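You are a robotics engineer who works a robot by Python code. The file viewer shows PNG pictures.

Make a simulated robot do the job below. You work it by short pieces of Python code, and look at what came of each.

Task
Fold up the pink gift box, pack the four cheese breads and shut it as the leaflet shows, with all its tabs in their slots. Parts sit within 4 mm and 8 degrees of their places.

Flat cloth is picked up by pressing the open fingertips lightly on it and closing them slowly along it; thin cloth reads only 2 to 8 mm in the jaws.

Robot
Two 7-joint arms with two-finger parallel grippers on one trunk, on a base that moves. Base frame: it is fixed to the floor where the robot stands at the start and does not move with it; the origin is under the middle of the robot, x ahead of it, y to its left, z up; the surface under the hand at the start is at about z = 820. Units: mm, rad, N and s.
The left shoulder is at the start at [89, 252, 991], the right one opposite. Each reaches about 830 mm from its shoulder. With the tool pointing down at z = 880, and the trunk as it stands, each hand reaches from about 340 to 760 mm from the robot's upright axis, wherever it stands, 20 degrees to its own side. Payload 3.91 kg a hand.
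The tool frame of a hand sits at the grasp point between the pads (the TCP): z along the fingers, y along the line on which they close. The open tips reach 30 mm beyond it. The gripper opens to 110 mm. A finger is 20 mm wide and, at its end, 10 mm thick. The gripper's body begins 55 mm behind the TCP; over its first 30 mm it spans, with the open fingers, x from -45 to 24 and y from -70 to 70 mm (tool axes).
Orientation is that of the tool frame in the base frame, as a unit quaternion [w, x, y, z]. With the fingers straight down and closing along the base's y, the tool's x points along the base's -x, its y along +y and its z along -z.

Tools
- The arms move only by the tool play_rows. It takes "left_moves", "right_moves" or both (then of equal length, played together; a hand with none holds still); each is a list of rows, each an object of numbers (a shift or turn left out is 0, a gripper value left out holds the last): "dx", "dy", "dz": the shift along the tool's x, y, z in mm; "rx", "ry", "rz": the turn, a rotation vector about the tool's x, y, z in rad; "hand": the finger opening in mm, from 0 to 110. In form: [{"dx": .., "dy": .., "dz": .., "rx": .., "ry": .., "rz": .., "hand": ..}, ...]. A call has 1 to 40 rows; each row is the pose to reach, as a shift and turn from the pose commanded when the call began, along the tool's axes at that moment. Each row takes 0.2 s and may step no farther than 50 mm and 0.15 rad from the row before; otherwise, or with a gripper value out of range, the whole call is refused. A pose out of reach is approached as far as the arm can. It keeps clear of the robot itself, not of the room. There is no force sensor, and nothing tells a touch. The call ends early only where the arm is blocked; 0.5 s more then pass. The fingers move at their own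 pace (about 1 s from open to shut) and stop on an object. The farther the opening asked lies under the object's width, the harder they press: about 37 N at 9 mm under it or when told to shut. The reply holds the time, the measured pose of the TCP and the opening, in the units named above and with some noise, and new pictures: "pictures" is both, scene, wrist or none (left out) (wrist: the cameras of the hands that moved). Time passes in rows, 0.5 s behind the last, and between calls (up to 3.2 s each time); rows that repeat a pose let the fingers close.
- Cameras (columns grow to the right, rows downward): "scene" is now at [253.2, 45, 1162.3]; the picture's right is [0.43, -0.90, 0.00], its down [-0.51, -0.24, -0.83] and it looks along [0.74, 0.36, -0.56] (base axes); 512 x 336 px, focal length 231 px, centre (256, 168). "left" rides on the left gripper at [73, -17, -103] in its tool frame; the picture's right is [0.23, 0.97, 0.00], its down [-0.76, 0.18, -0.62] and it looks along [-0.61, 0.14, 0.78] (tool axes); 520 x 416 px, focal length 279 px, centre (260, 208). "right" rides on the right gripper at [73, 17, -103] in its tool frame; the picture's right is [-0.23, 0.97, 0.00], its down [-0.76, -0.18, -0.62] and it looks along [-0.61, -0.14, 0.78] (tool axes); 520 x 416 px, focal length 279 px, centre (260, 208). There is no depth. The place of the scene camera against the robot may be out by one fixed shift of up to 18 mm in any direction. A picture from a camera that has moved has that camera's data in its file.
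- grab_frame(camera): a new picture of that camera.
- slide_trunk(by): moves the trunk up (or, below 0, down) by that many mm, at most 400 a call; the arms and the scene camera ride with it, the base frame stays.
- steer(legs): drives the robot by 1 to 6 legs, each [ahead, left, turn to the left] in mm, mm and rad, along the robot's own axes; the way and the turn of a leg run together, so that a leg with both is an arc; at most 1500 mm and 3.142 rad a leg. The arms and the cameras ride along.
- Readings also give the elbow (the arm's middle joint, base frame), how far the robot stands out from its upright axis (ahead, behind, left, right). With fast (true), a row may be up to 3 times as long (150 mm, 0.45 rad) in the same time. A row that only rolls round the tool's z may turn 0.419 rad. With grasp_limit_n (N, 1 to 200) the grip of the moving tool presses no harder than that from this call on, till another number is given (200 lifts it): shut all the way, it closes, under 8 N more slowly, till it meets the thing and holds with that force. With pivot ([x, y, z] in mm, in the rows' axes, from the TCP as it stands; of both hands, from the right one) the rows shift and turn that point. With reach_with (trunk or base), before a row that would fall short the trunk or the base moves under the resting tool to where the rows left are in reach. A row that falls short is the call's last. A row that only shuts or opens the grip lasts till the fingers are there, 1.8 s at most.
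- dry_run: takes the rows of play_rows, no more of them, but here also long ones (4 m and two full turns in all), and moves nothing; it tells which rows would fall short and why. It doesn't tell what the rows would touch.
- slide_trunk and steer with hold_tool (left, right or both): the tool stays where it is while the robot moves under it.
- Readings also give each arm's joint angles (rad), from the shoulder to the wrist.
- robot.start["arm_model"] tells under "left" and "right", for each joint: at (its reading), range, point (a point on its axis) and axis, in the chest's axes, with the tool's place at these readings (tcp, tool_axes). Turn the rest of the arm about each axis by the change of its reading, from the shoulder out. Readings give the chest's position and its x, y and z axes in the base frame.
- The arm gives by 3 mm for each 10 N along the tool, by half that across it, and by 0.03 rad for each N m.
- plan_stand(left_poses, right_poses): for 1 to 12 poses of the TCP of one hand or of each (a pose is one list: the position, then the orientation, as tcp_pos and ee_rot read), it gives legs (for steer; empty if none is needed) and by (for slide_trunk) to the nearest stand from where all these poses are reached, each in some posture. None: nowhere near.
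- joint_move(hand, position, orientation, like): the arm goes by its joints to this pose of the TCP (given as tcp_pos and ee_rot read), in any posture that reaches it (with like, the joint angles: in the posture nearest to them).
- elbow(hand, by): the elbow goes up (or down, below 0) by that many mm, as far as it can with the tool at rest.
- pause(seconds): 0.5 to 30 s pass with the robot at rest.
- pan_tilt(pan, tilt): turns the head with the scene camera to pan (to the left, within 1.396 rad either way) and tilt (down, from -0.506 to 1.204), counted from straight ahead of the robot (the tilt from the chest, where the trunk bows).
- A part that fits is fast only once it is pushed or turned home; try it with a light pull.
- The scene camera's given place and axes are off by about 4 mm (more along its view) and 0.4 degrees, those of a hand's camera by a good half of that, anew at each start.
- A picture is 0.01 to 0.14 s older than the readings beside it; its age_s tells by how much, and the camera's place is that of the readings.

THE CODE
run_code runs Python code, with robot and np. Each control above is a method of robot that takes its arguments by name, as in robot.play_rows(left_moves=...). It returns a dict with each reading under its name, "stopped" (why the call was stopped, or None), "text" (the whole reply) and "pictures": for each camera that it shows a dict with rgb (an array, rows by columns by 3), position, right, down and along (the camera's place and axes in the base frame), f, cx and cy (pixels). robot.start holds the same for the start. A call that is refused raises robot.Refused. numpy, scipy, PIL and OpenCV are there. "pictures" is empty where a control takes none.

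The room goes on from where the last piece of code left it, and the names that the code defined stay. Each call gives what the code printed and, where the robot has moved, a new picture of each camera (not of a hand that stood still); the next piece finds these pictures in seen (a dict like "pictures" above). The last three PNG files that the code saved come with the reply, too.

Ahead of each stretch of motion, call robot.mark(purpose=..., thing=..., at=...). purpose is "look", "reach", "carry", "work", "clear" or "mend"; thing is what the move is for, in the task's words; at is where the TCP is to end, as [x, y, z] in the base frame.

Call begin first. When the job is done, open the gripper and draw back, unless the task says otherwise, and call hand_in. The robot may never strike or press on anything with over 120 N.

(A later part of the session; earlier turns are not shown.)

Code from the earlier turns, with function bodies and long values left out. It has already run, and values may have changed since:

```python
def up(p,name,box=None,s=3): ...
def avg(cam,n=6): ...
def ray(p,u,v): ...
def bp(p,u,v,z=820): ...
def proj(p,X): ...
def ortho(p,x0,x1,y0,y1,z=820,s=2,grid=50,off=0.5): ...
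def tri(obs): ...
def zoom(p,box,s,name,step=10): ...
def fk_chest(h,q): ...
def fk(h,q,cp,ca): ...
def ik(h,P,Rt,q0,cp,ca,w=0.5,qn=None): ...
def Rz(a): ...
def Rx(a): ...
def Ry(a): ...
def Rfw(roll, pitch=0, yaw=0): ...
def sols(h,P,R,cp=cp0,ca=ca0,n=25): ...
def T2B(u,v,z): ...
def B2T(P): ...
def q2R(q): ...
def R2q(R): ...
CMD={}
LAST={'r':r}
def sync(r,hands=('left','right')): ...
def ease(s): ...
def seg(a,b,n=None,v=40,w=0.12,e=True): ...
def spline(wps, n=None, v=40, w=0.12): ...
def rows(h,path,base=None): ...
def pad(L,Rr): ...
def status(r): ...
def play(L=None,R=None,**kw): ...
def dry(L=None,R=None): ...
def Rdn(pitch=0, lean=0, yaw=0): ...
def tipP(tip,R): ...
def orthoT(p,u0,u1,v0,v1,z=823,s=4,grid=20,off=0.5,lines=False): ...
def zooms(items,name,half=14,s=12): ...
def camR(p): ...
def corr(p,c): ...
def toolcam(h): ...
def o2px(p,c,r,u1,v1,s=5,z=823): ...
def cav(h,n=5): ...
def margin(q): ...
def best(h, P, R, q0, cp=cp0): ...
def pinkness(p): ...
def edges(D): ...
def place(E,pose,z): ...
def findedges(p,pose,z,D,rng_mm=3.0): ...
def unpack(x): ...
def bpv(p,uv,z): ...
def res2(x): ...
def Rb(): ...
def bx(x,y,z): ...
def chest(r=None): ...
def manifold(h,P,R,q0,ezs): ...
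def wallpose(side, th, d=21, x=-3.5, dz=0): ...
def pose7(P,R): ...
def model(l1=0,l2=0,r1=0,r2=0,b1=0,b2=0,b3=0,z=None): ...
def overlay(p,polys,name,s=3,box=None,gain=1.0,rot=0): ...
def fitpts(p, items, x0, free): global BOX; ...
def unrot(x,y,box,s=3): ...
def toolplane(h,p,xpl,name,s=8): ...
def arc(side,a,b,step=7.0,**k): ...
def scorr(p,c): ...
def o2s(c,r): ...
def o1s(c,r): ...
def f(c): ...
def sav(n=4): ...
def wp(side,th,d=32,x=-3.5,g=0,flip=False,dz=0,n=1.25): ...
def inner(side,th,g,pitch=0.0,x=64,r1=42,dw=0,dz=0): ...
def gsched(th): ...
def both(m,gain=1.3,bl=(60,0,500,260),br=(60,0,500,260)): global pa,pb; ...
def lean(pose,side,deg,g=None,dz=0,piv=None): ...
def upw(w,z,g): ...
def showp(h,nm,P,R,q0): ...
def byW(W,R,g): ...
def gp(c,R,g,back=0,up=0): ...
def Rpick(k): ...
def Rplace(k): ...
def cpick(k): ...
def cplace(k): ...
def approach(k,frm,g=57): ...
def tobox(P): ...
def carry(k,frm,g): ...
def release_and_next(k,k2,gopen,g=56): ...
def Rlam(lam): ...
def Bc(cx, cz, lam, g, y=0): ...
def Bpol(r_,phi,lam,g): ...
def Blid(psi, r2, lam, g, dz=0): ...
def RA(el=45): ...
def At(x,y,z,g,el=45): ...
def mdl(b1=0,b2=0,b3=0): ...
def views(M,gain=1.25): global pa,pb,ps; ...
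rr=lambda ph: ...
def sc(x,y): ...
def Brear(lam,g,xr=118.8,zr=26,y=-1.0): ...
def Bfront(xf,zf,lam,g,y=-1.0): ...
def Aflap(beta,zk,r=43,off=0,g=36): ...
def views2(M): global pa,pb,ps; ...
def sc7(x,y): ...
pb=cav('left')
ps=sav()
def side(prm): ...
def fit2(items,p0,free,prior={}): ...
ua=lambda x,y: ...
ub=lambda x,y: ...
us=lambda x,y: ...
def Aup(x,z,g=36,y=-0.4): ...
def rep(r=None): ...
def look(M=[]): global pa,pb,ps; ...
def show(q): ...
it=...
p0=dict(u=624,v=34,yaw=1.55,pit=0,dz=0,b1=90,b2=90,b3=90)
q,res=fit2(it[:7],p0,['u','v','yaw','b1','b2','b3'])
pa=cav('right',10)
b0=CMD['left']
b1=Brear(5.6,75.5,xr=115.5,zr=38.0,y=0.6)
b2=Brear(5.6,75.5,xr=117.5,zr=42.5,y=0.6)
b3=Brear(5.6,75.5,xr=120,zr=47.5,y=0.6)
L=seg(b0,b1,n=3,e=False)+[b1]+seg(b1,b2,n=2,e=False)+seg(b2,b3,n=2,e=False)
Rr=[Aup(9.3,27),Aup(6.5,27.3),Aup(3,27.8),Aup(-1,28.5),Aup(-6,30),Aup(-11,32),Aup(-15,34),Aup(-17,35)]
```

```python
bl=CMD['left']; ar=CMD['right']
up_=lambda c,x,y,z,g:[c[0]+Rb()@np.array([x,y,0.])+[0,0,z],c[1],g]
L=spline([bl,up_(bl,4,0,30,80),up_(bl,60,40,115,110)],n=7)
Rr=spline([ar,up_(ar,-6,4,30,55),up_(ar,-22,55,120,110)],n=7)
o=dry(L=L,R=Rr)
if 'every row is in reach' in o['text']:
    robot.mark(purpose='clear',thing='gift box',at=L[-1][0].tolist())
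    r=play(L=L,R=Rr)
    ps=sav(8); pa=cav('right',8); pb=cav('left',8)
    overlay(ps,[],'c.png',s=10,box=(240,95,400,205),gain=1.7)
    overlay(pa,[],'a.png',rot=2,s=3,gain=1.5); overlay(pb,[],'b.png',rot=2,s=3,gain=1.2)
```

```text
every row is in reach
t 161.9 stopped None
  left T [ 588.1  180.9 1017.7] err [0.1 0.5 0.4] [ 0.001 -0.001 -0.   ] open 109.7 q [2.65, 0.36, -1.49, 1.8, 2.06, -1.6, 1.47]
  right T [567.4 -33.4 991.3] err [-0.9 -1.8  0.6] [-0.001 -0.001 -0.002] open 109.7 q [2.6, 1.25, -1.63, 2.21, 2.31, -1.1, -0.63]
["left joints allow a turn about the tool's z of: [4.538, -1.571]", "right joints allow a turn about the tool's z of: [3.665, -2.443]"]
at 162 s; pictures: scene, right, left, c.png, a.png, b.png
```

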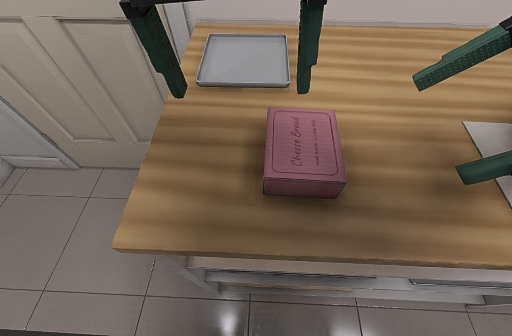

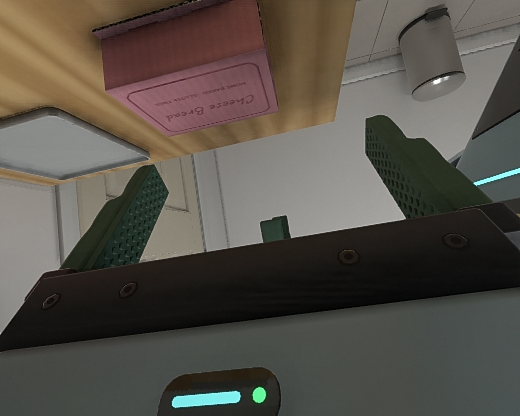

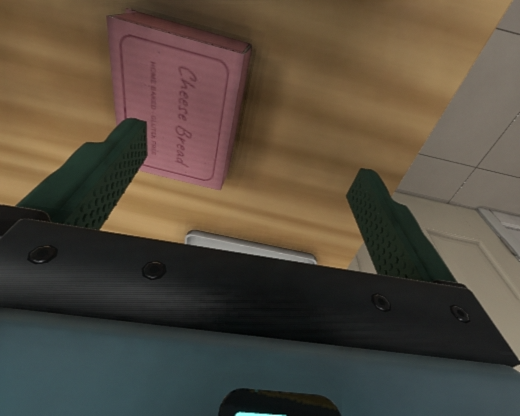

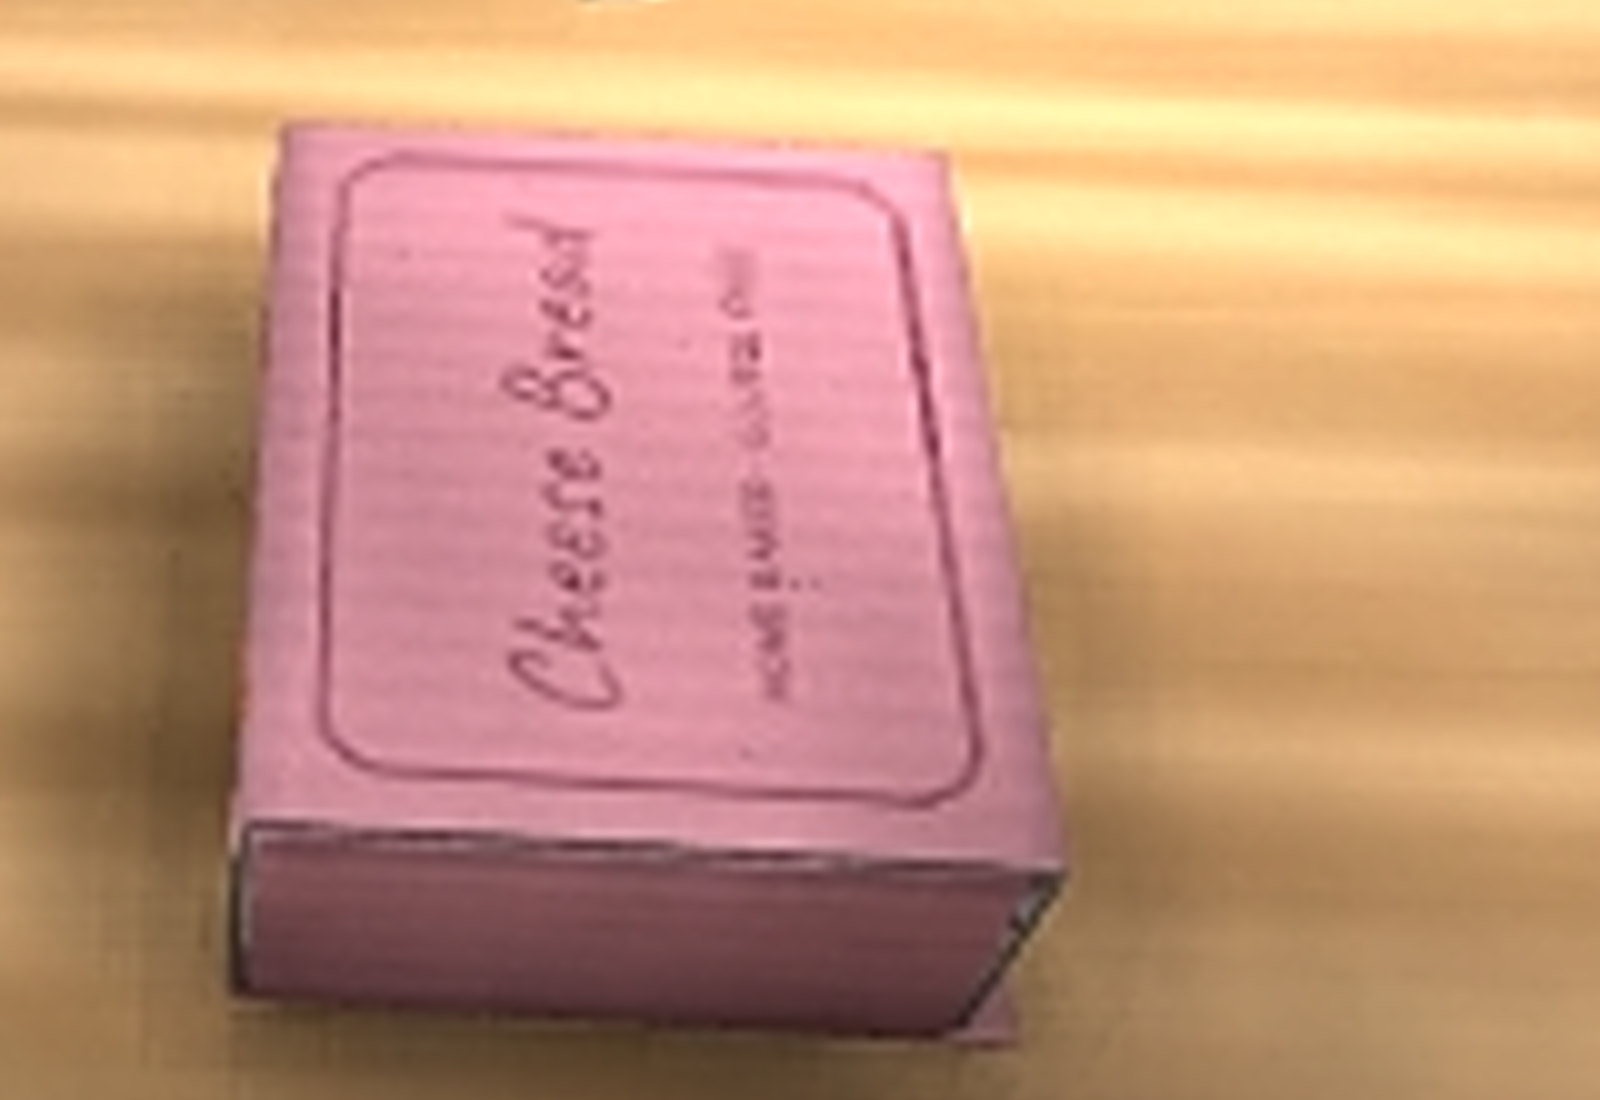

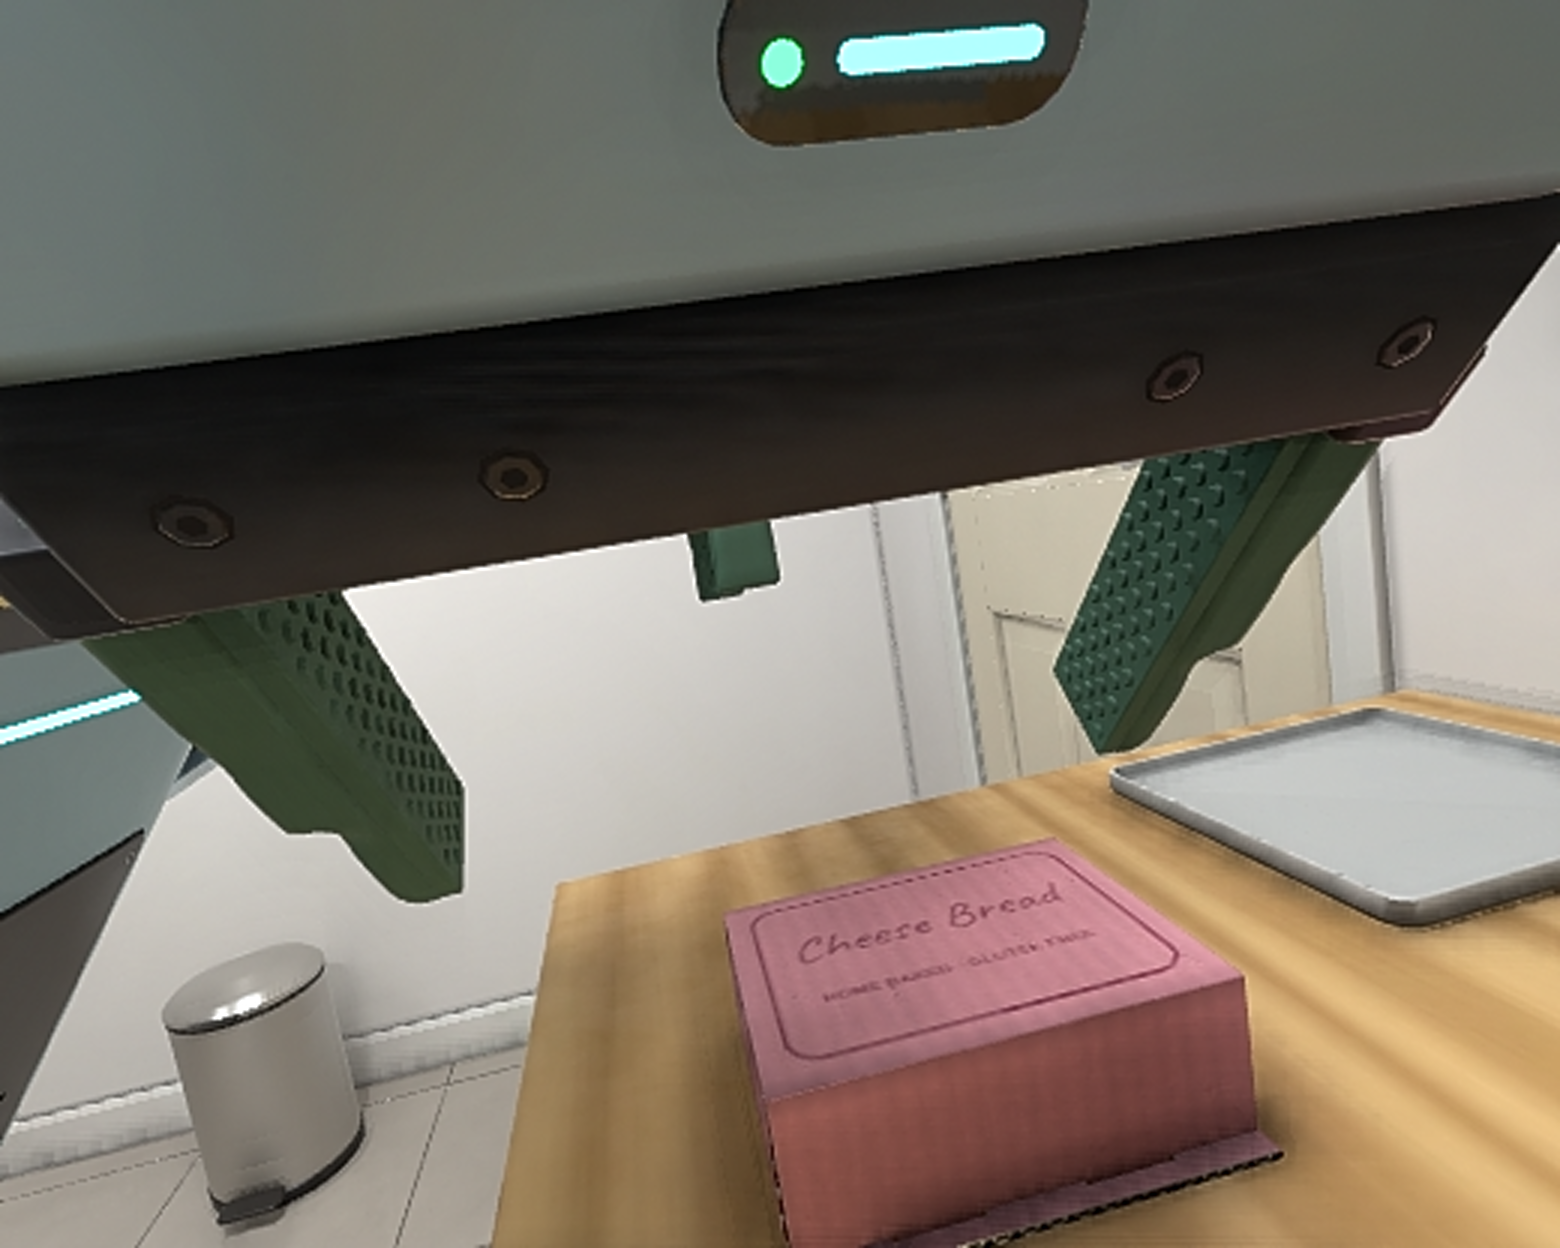

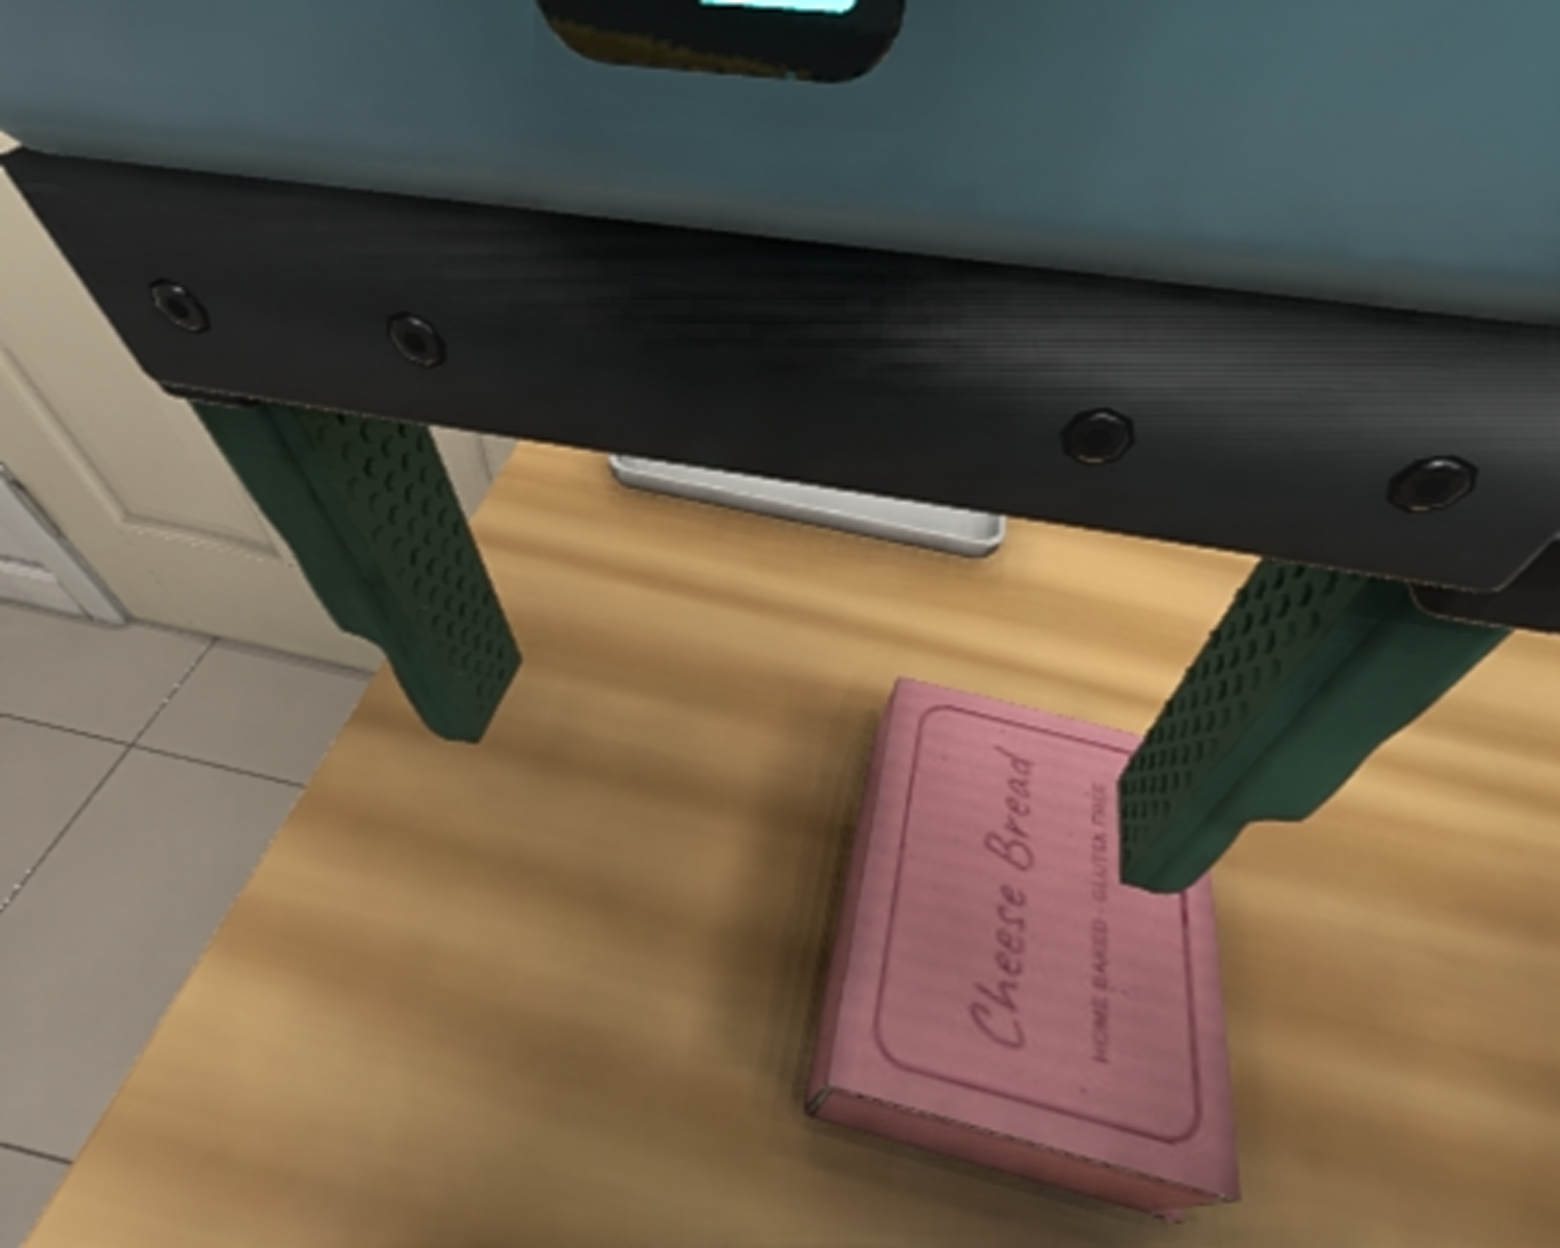

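```python
old=ps
r=robot.pause(seconds=3); LAST['r']=r
ps=sav(8); pa=cav('right',8); pb=cav('left',8)
F3=(0,0,520,416); u3=lambda x,y: unrot(x,y,F3,3)
it=[('R+',u3(727,915),pa,1),('R-',u3(1055,838),pa,1),('K+',u3(768,1103),pa,1),('K-',u3(1243,977),pa,1),('E-',u3(1256,1129),pa,1),('F-',u3(1282,1155),pa,1),
('R+',u3(829,1088),pb,1),('R-',u3(899,680),pb,1),('K+',u3(1238,1197),pb,1),('B+',u3(809,1106),pb,1),('F+',u3(1181,1221),pb,1),
('R+',us(243,826),ps,1),('R-',us(284,126),ps,1),('K+',us(1062,872),ps,1),('K-',us(945,156),ps,1),('B+',us(236,992),ps,1),('F+',us(1016,1045),ps,1),('E+',us(962,1025),ps,1)]
q,res=fit2(it,dict(u=624,v=32,yaw=1.55,pit=0,dz=0,b1=90,b2=90,b3=90),['u','v','yaw','dz','b1','b2','b3']); print({k:round(v,2) for k,v in q.items()}); print(np.round(side(q)[1],1)); print(res.round(1))
BOX=np.array([q['u'],q['v'],q['yaw']]); M=mdl(90,90,90); M=[M[i] for i in (0,3,7,9,10,11)]
overlay(ps,M,'c.png',s=10,box=(240,95,400,205),gain=1.7)
overlay(pa,[],'a.png',rot=2,s=7,box=(70,0,300,150),gain=1.9); overlay(pb,[],'b.png',rot=2,s=6,box=(85,0,275,200),gain=1.5)
```

```text
{'u': 625.2, 'v': 32.11, 'yaw': 1.55, 'pit': 0, 'dz': 1.42, 'b1': 90.08, 'b2': 90.18, 'b3': 91.3}
[[  0.    0. ]
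 [117.    0. ]
 [116.9  48.8]
 [  8.4  48.3]
 [  9.7   1.3]
 [  9.8  -1.7]]
[ 1.4 -0.4  0.5 -0.8  0.9 -0.4 -0.3 -0.1  0.   0.2  0.  -0.6  0.8  1.7  0.4  2.   0.2 -0.2  1.5 -1.4 -0.1  1.7  0.6 -0.   0.1 -0.3  1.6  0.1  0.4 -0.2  0.3
  0.3  1.3 -0.5  0.3  0.7]
at 165 s; pictures: scene, c.png, a.png, b.png
```

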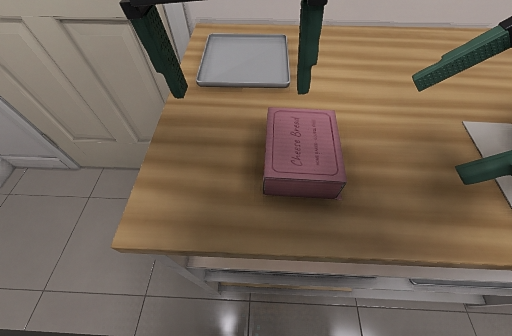

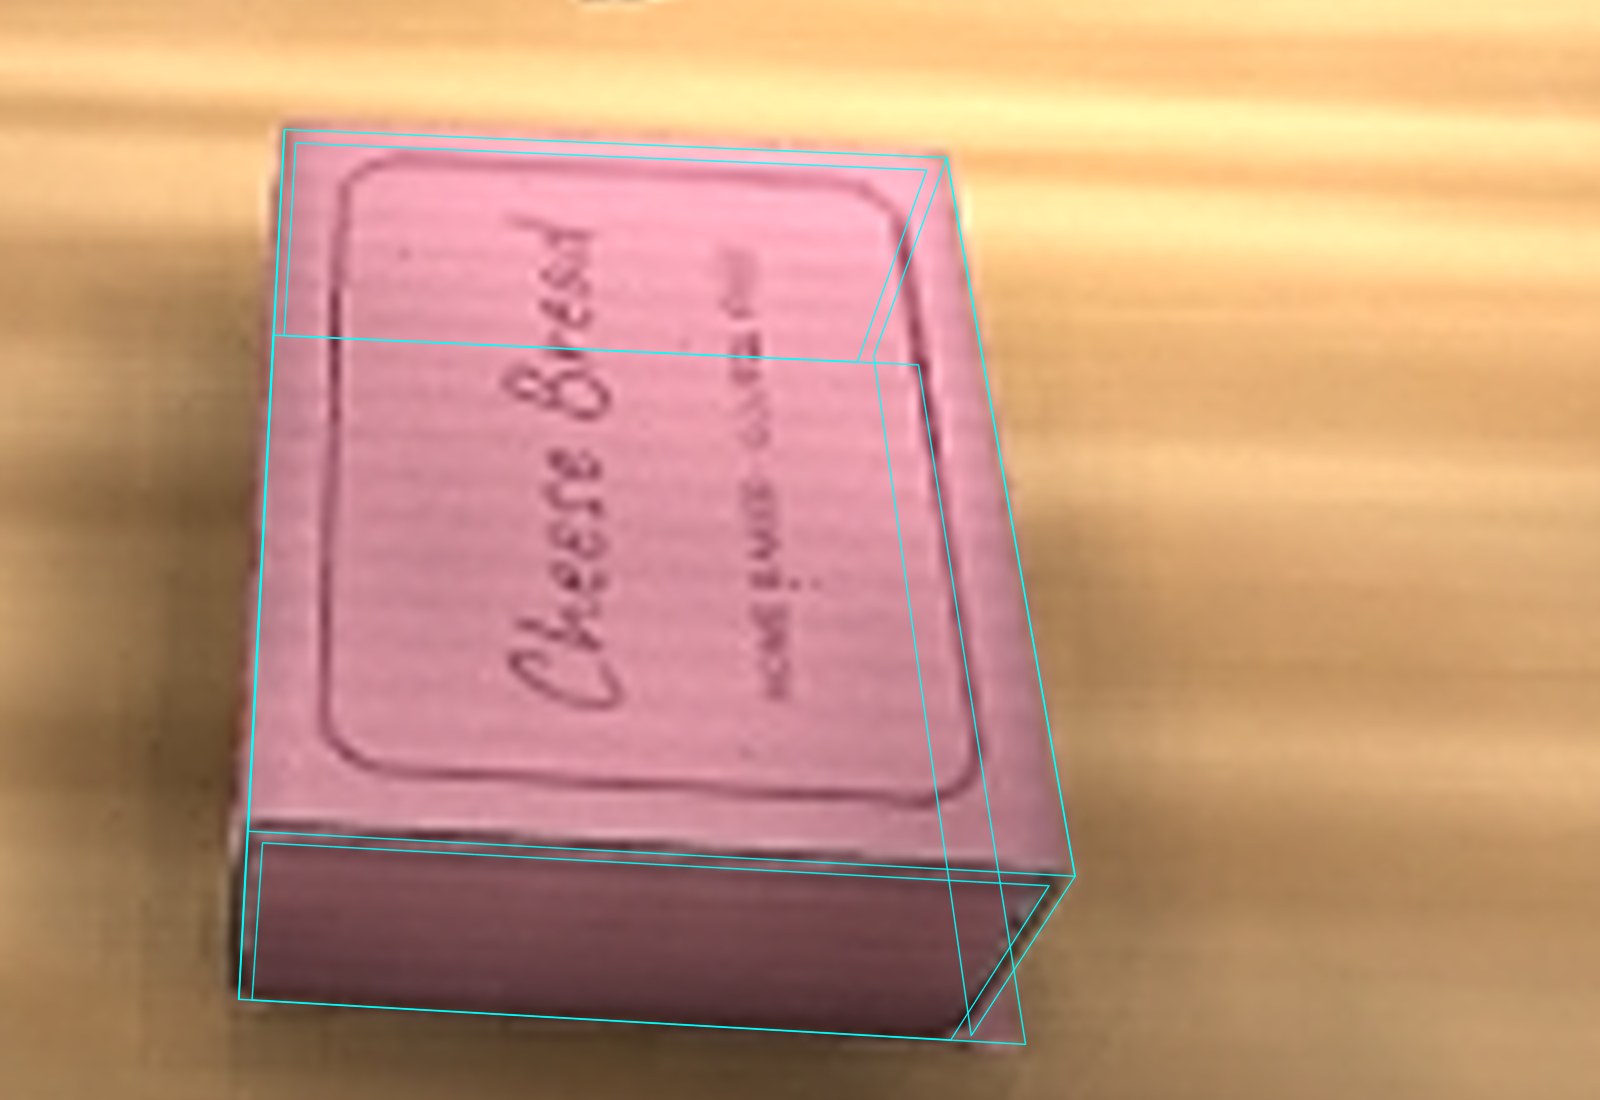

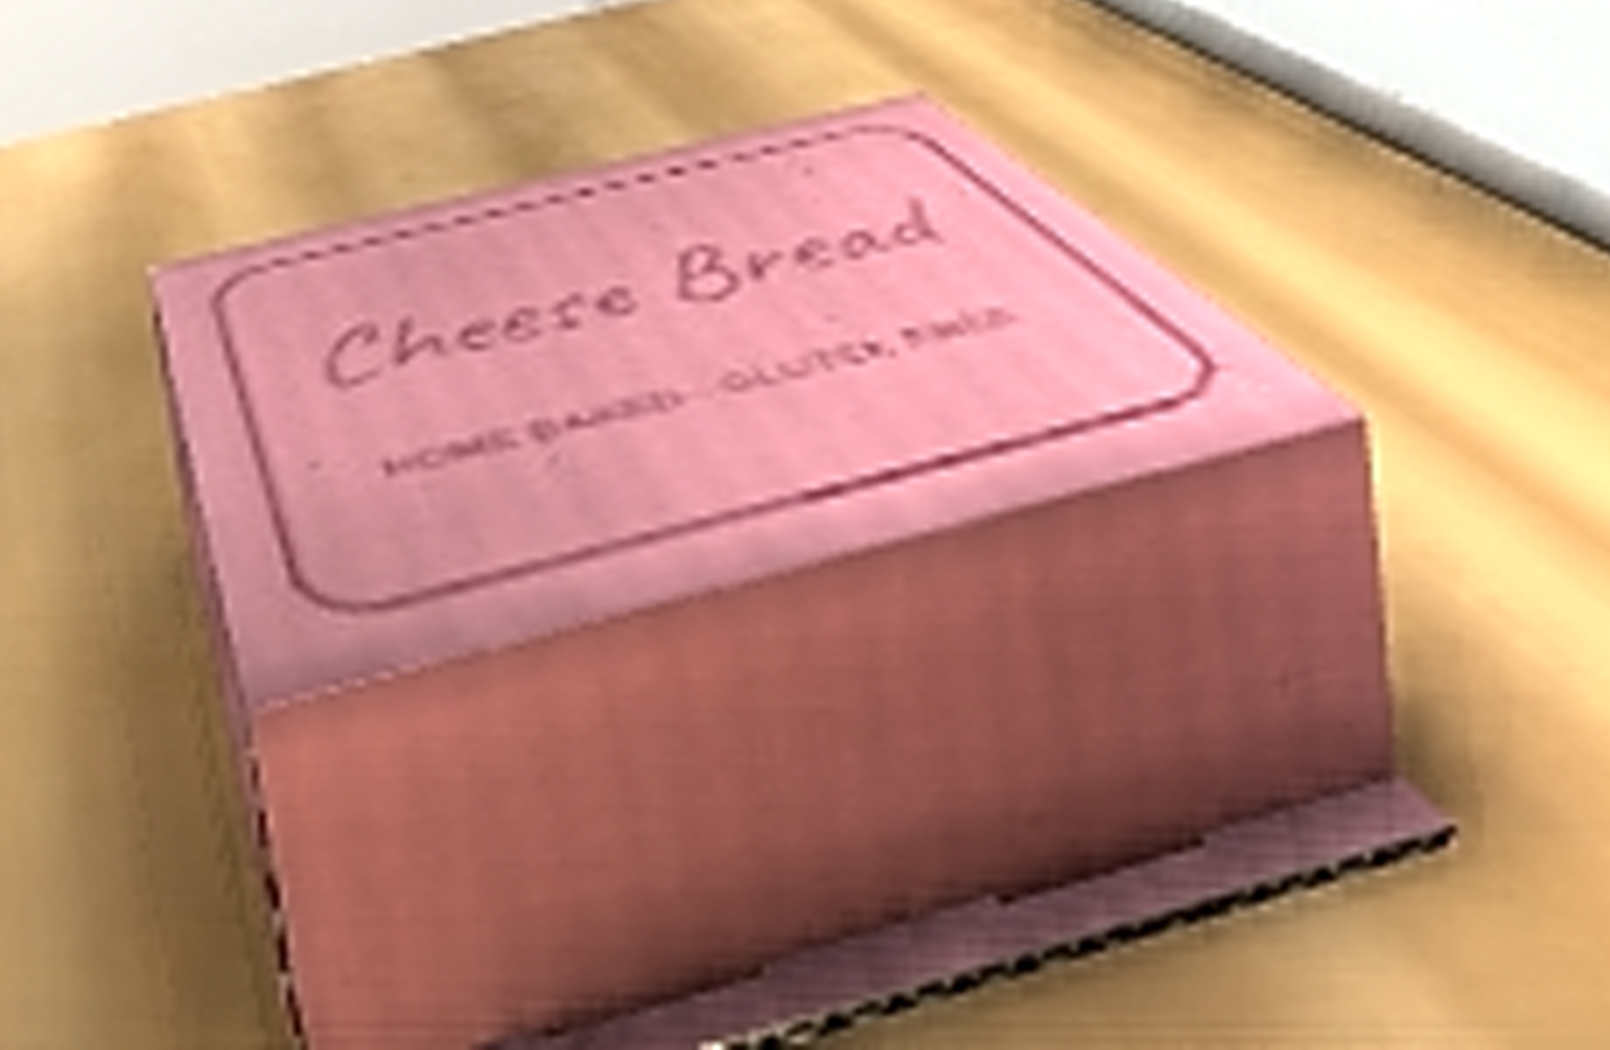

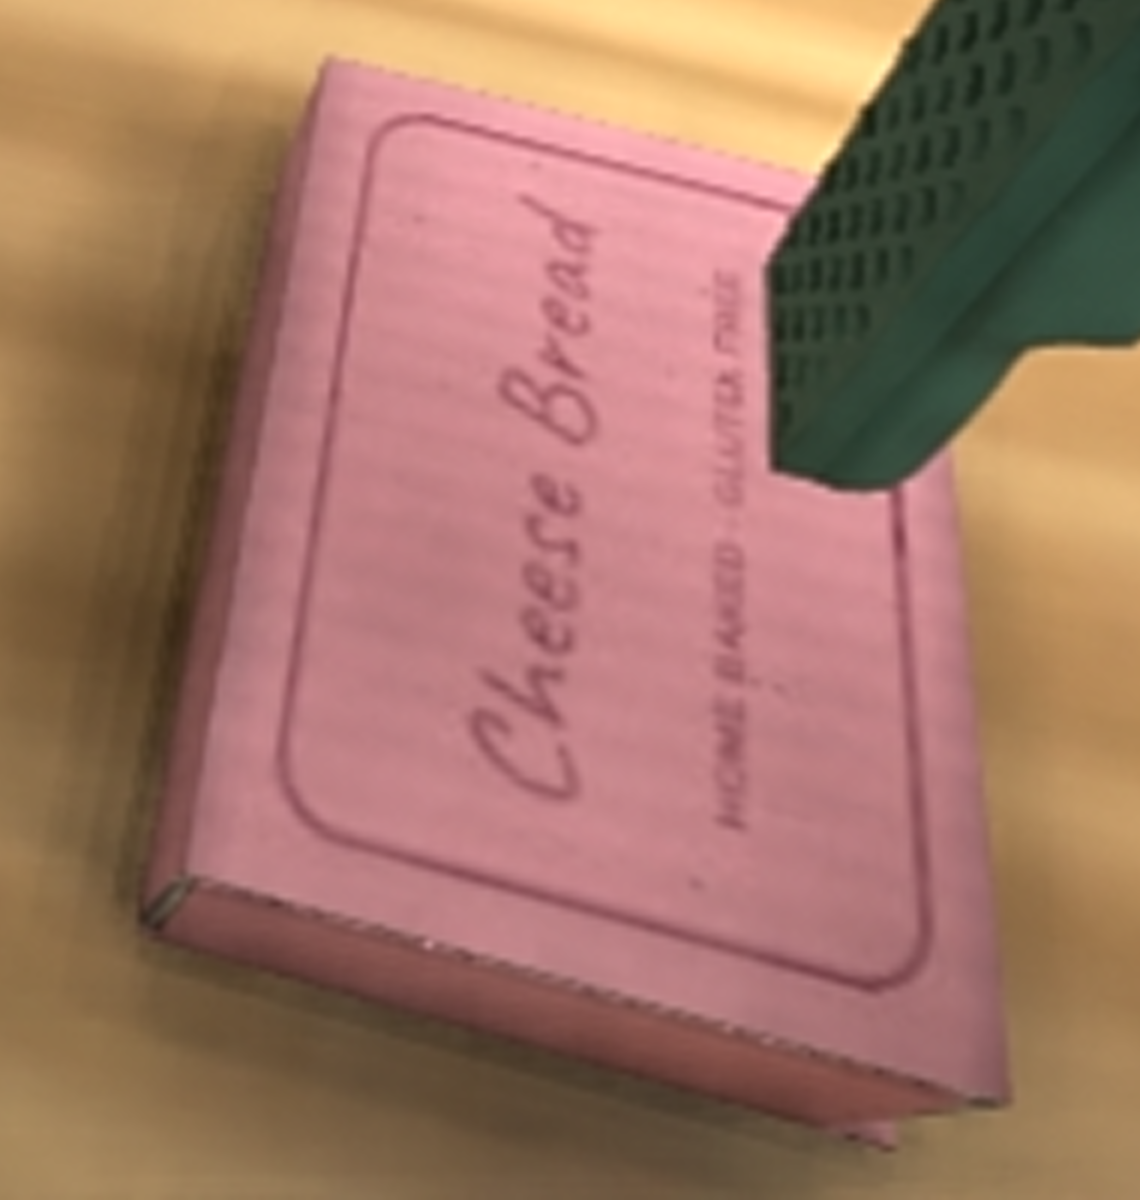

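Request:
hand_in()

```text
Handed in.
```

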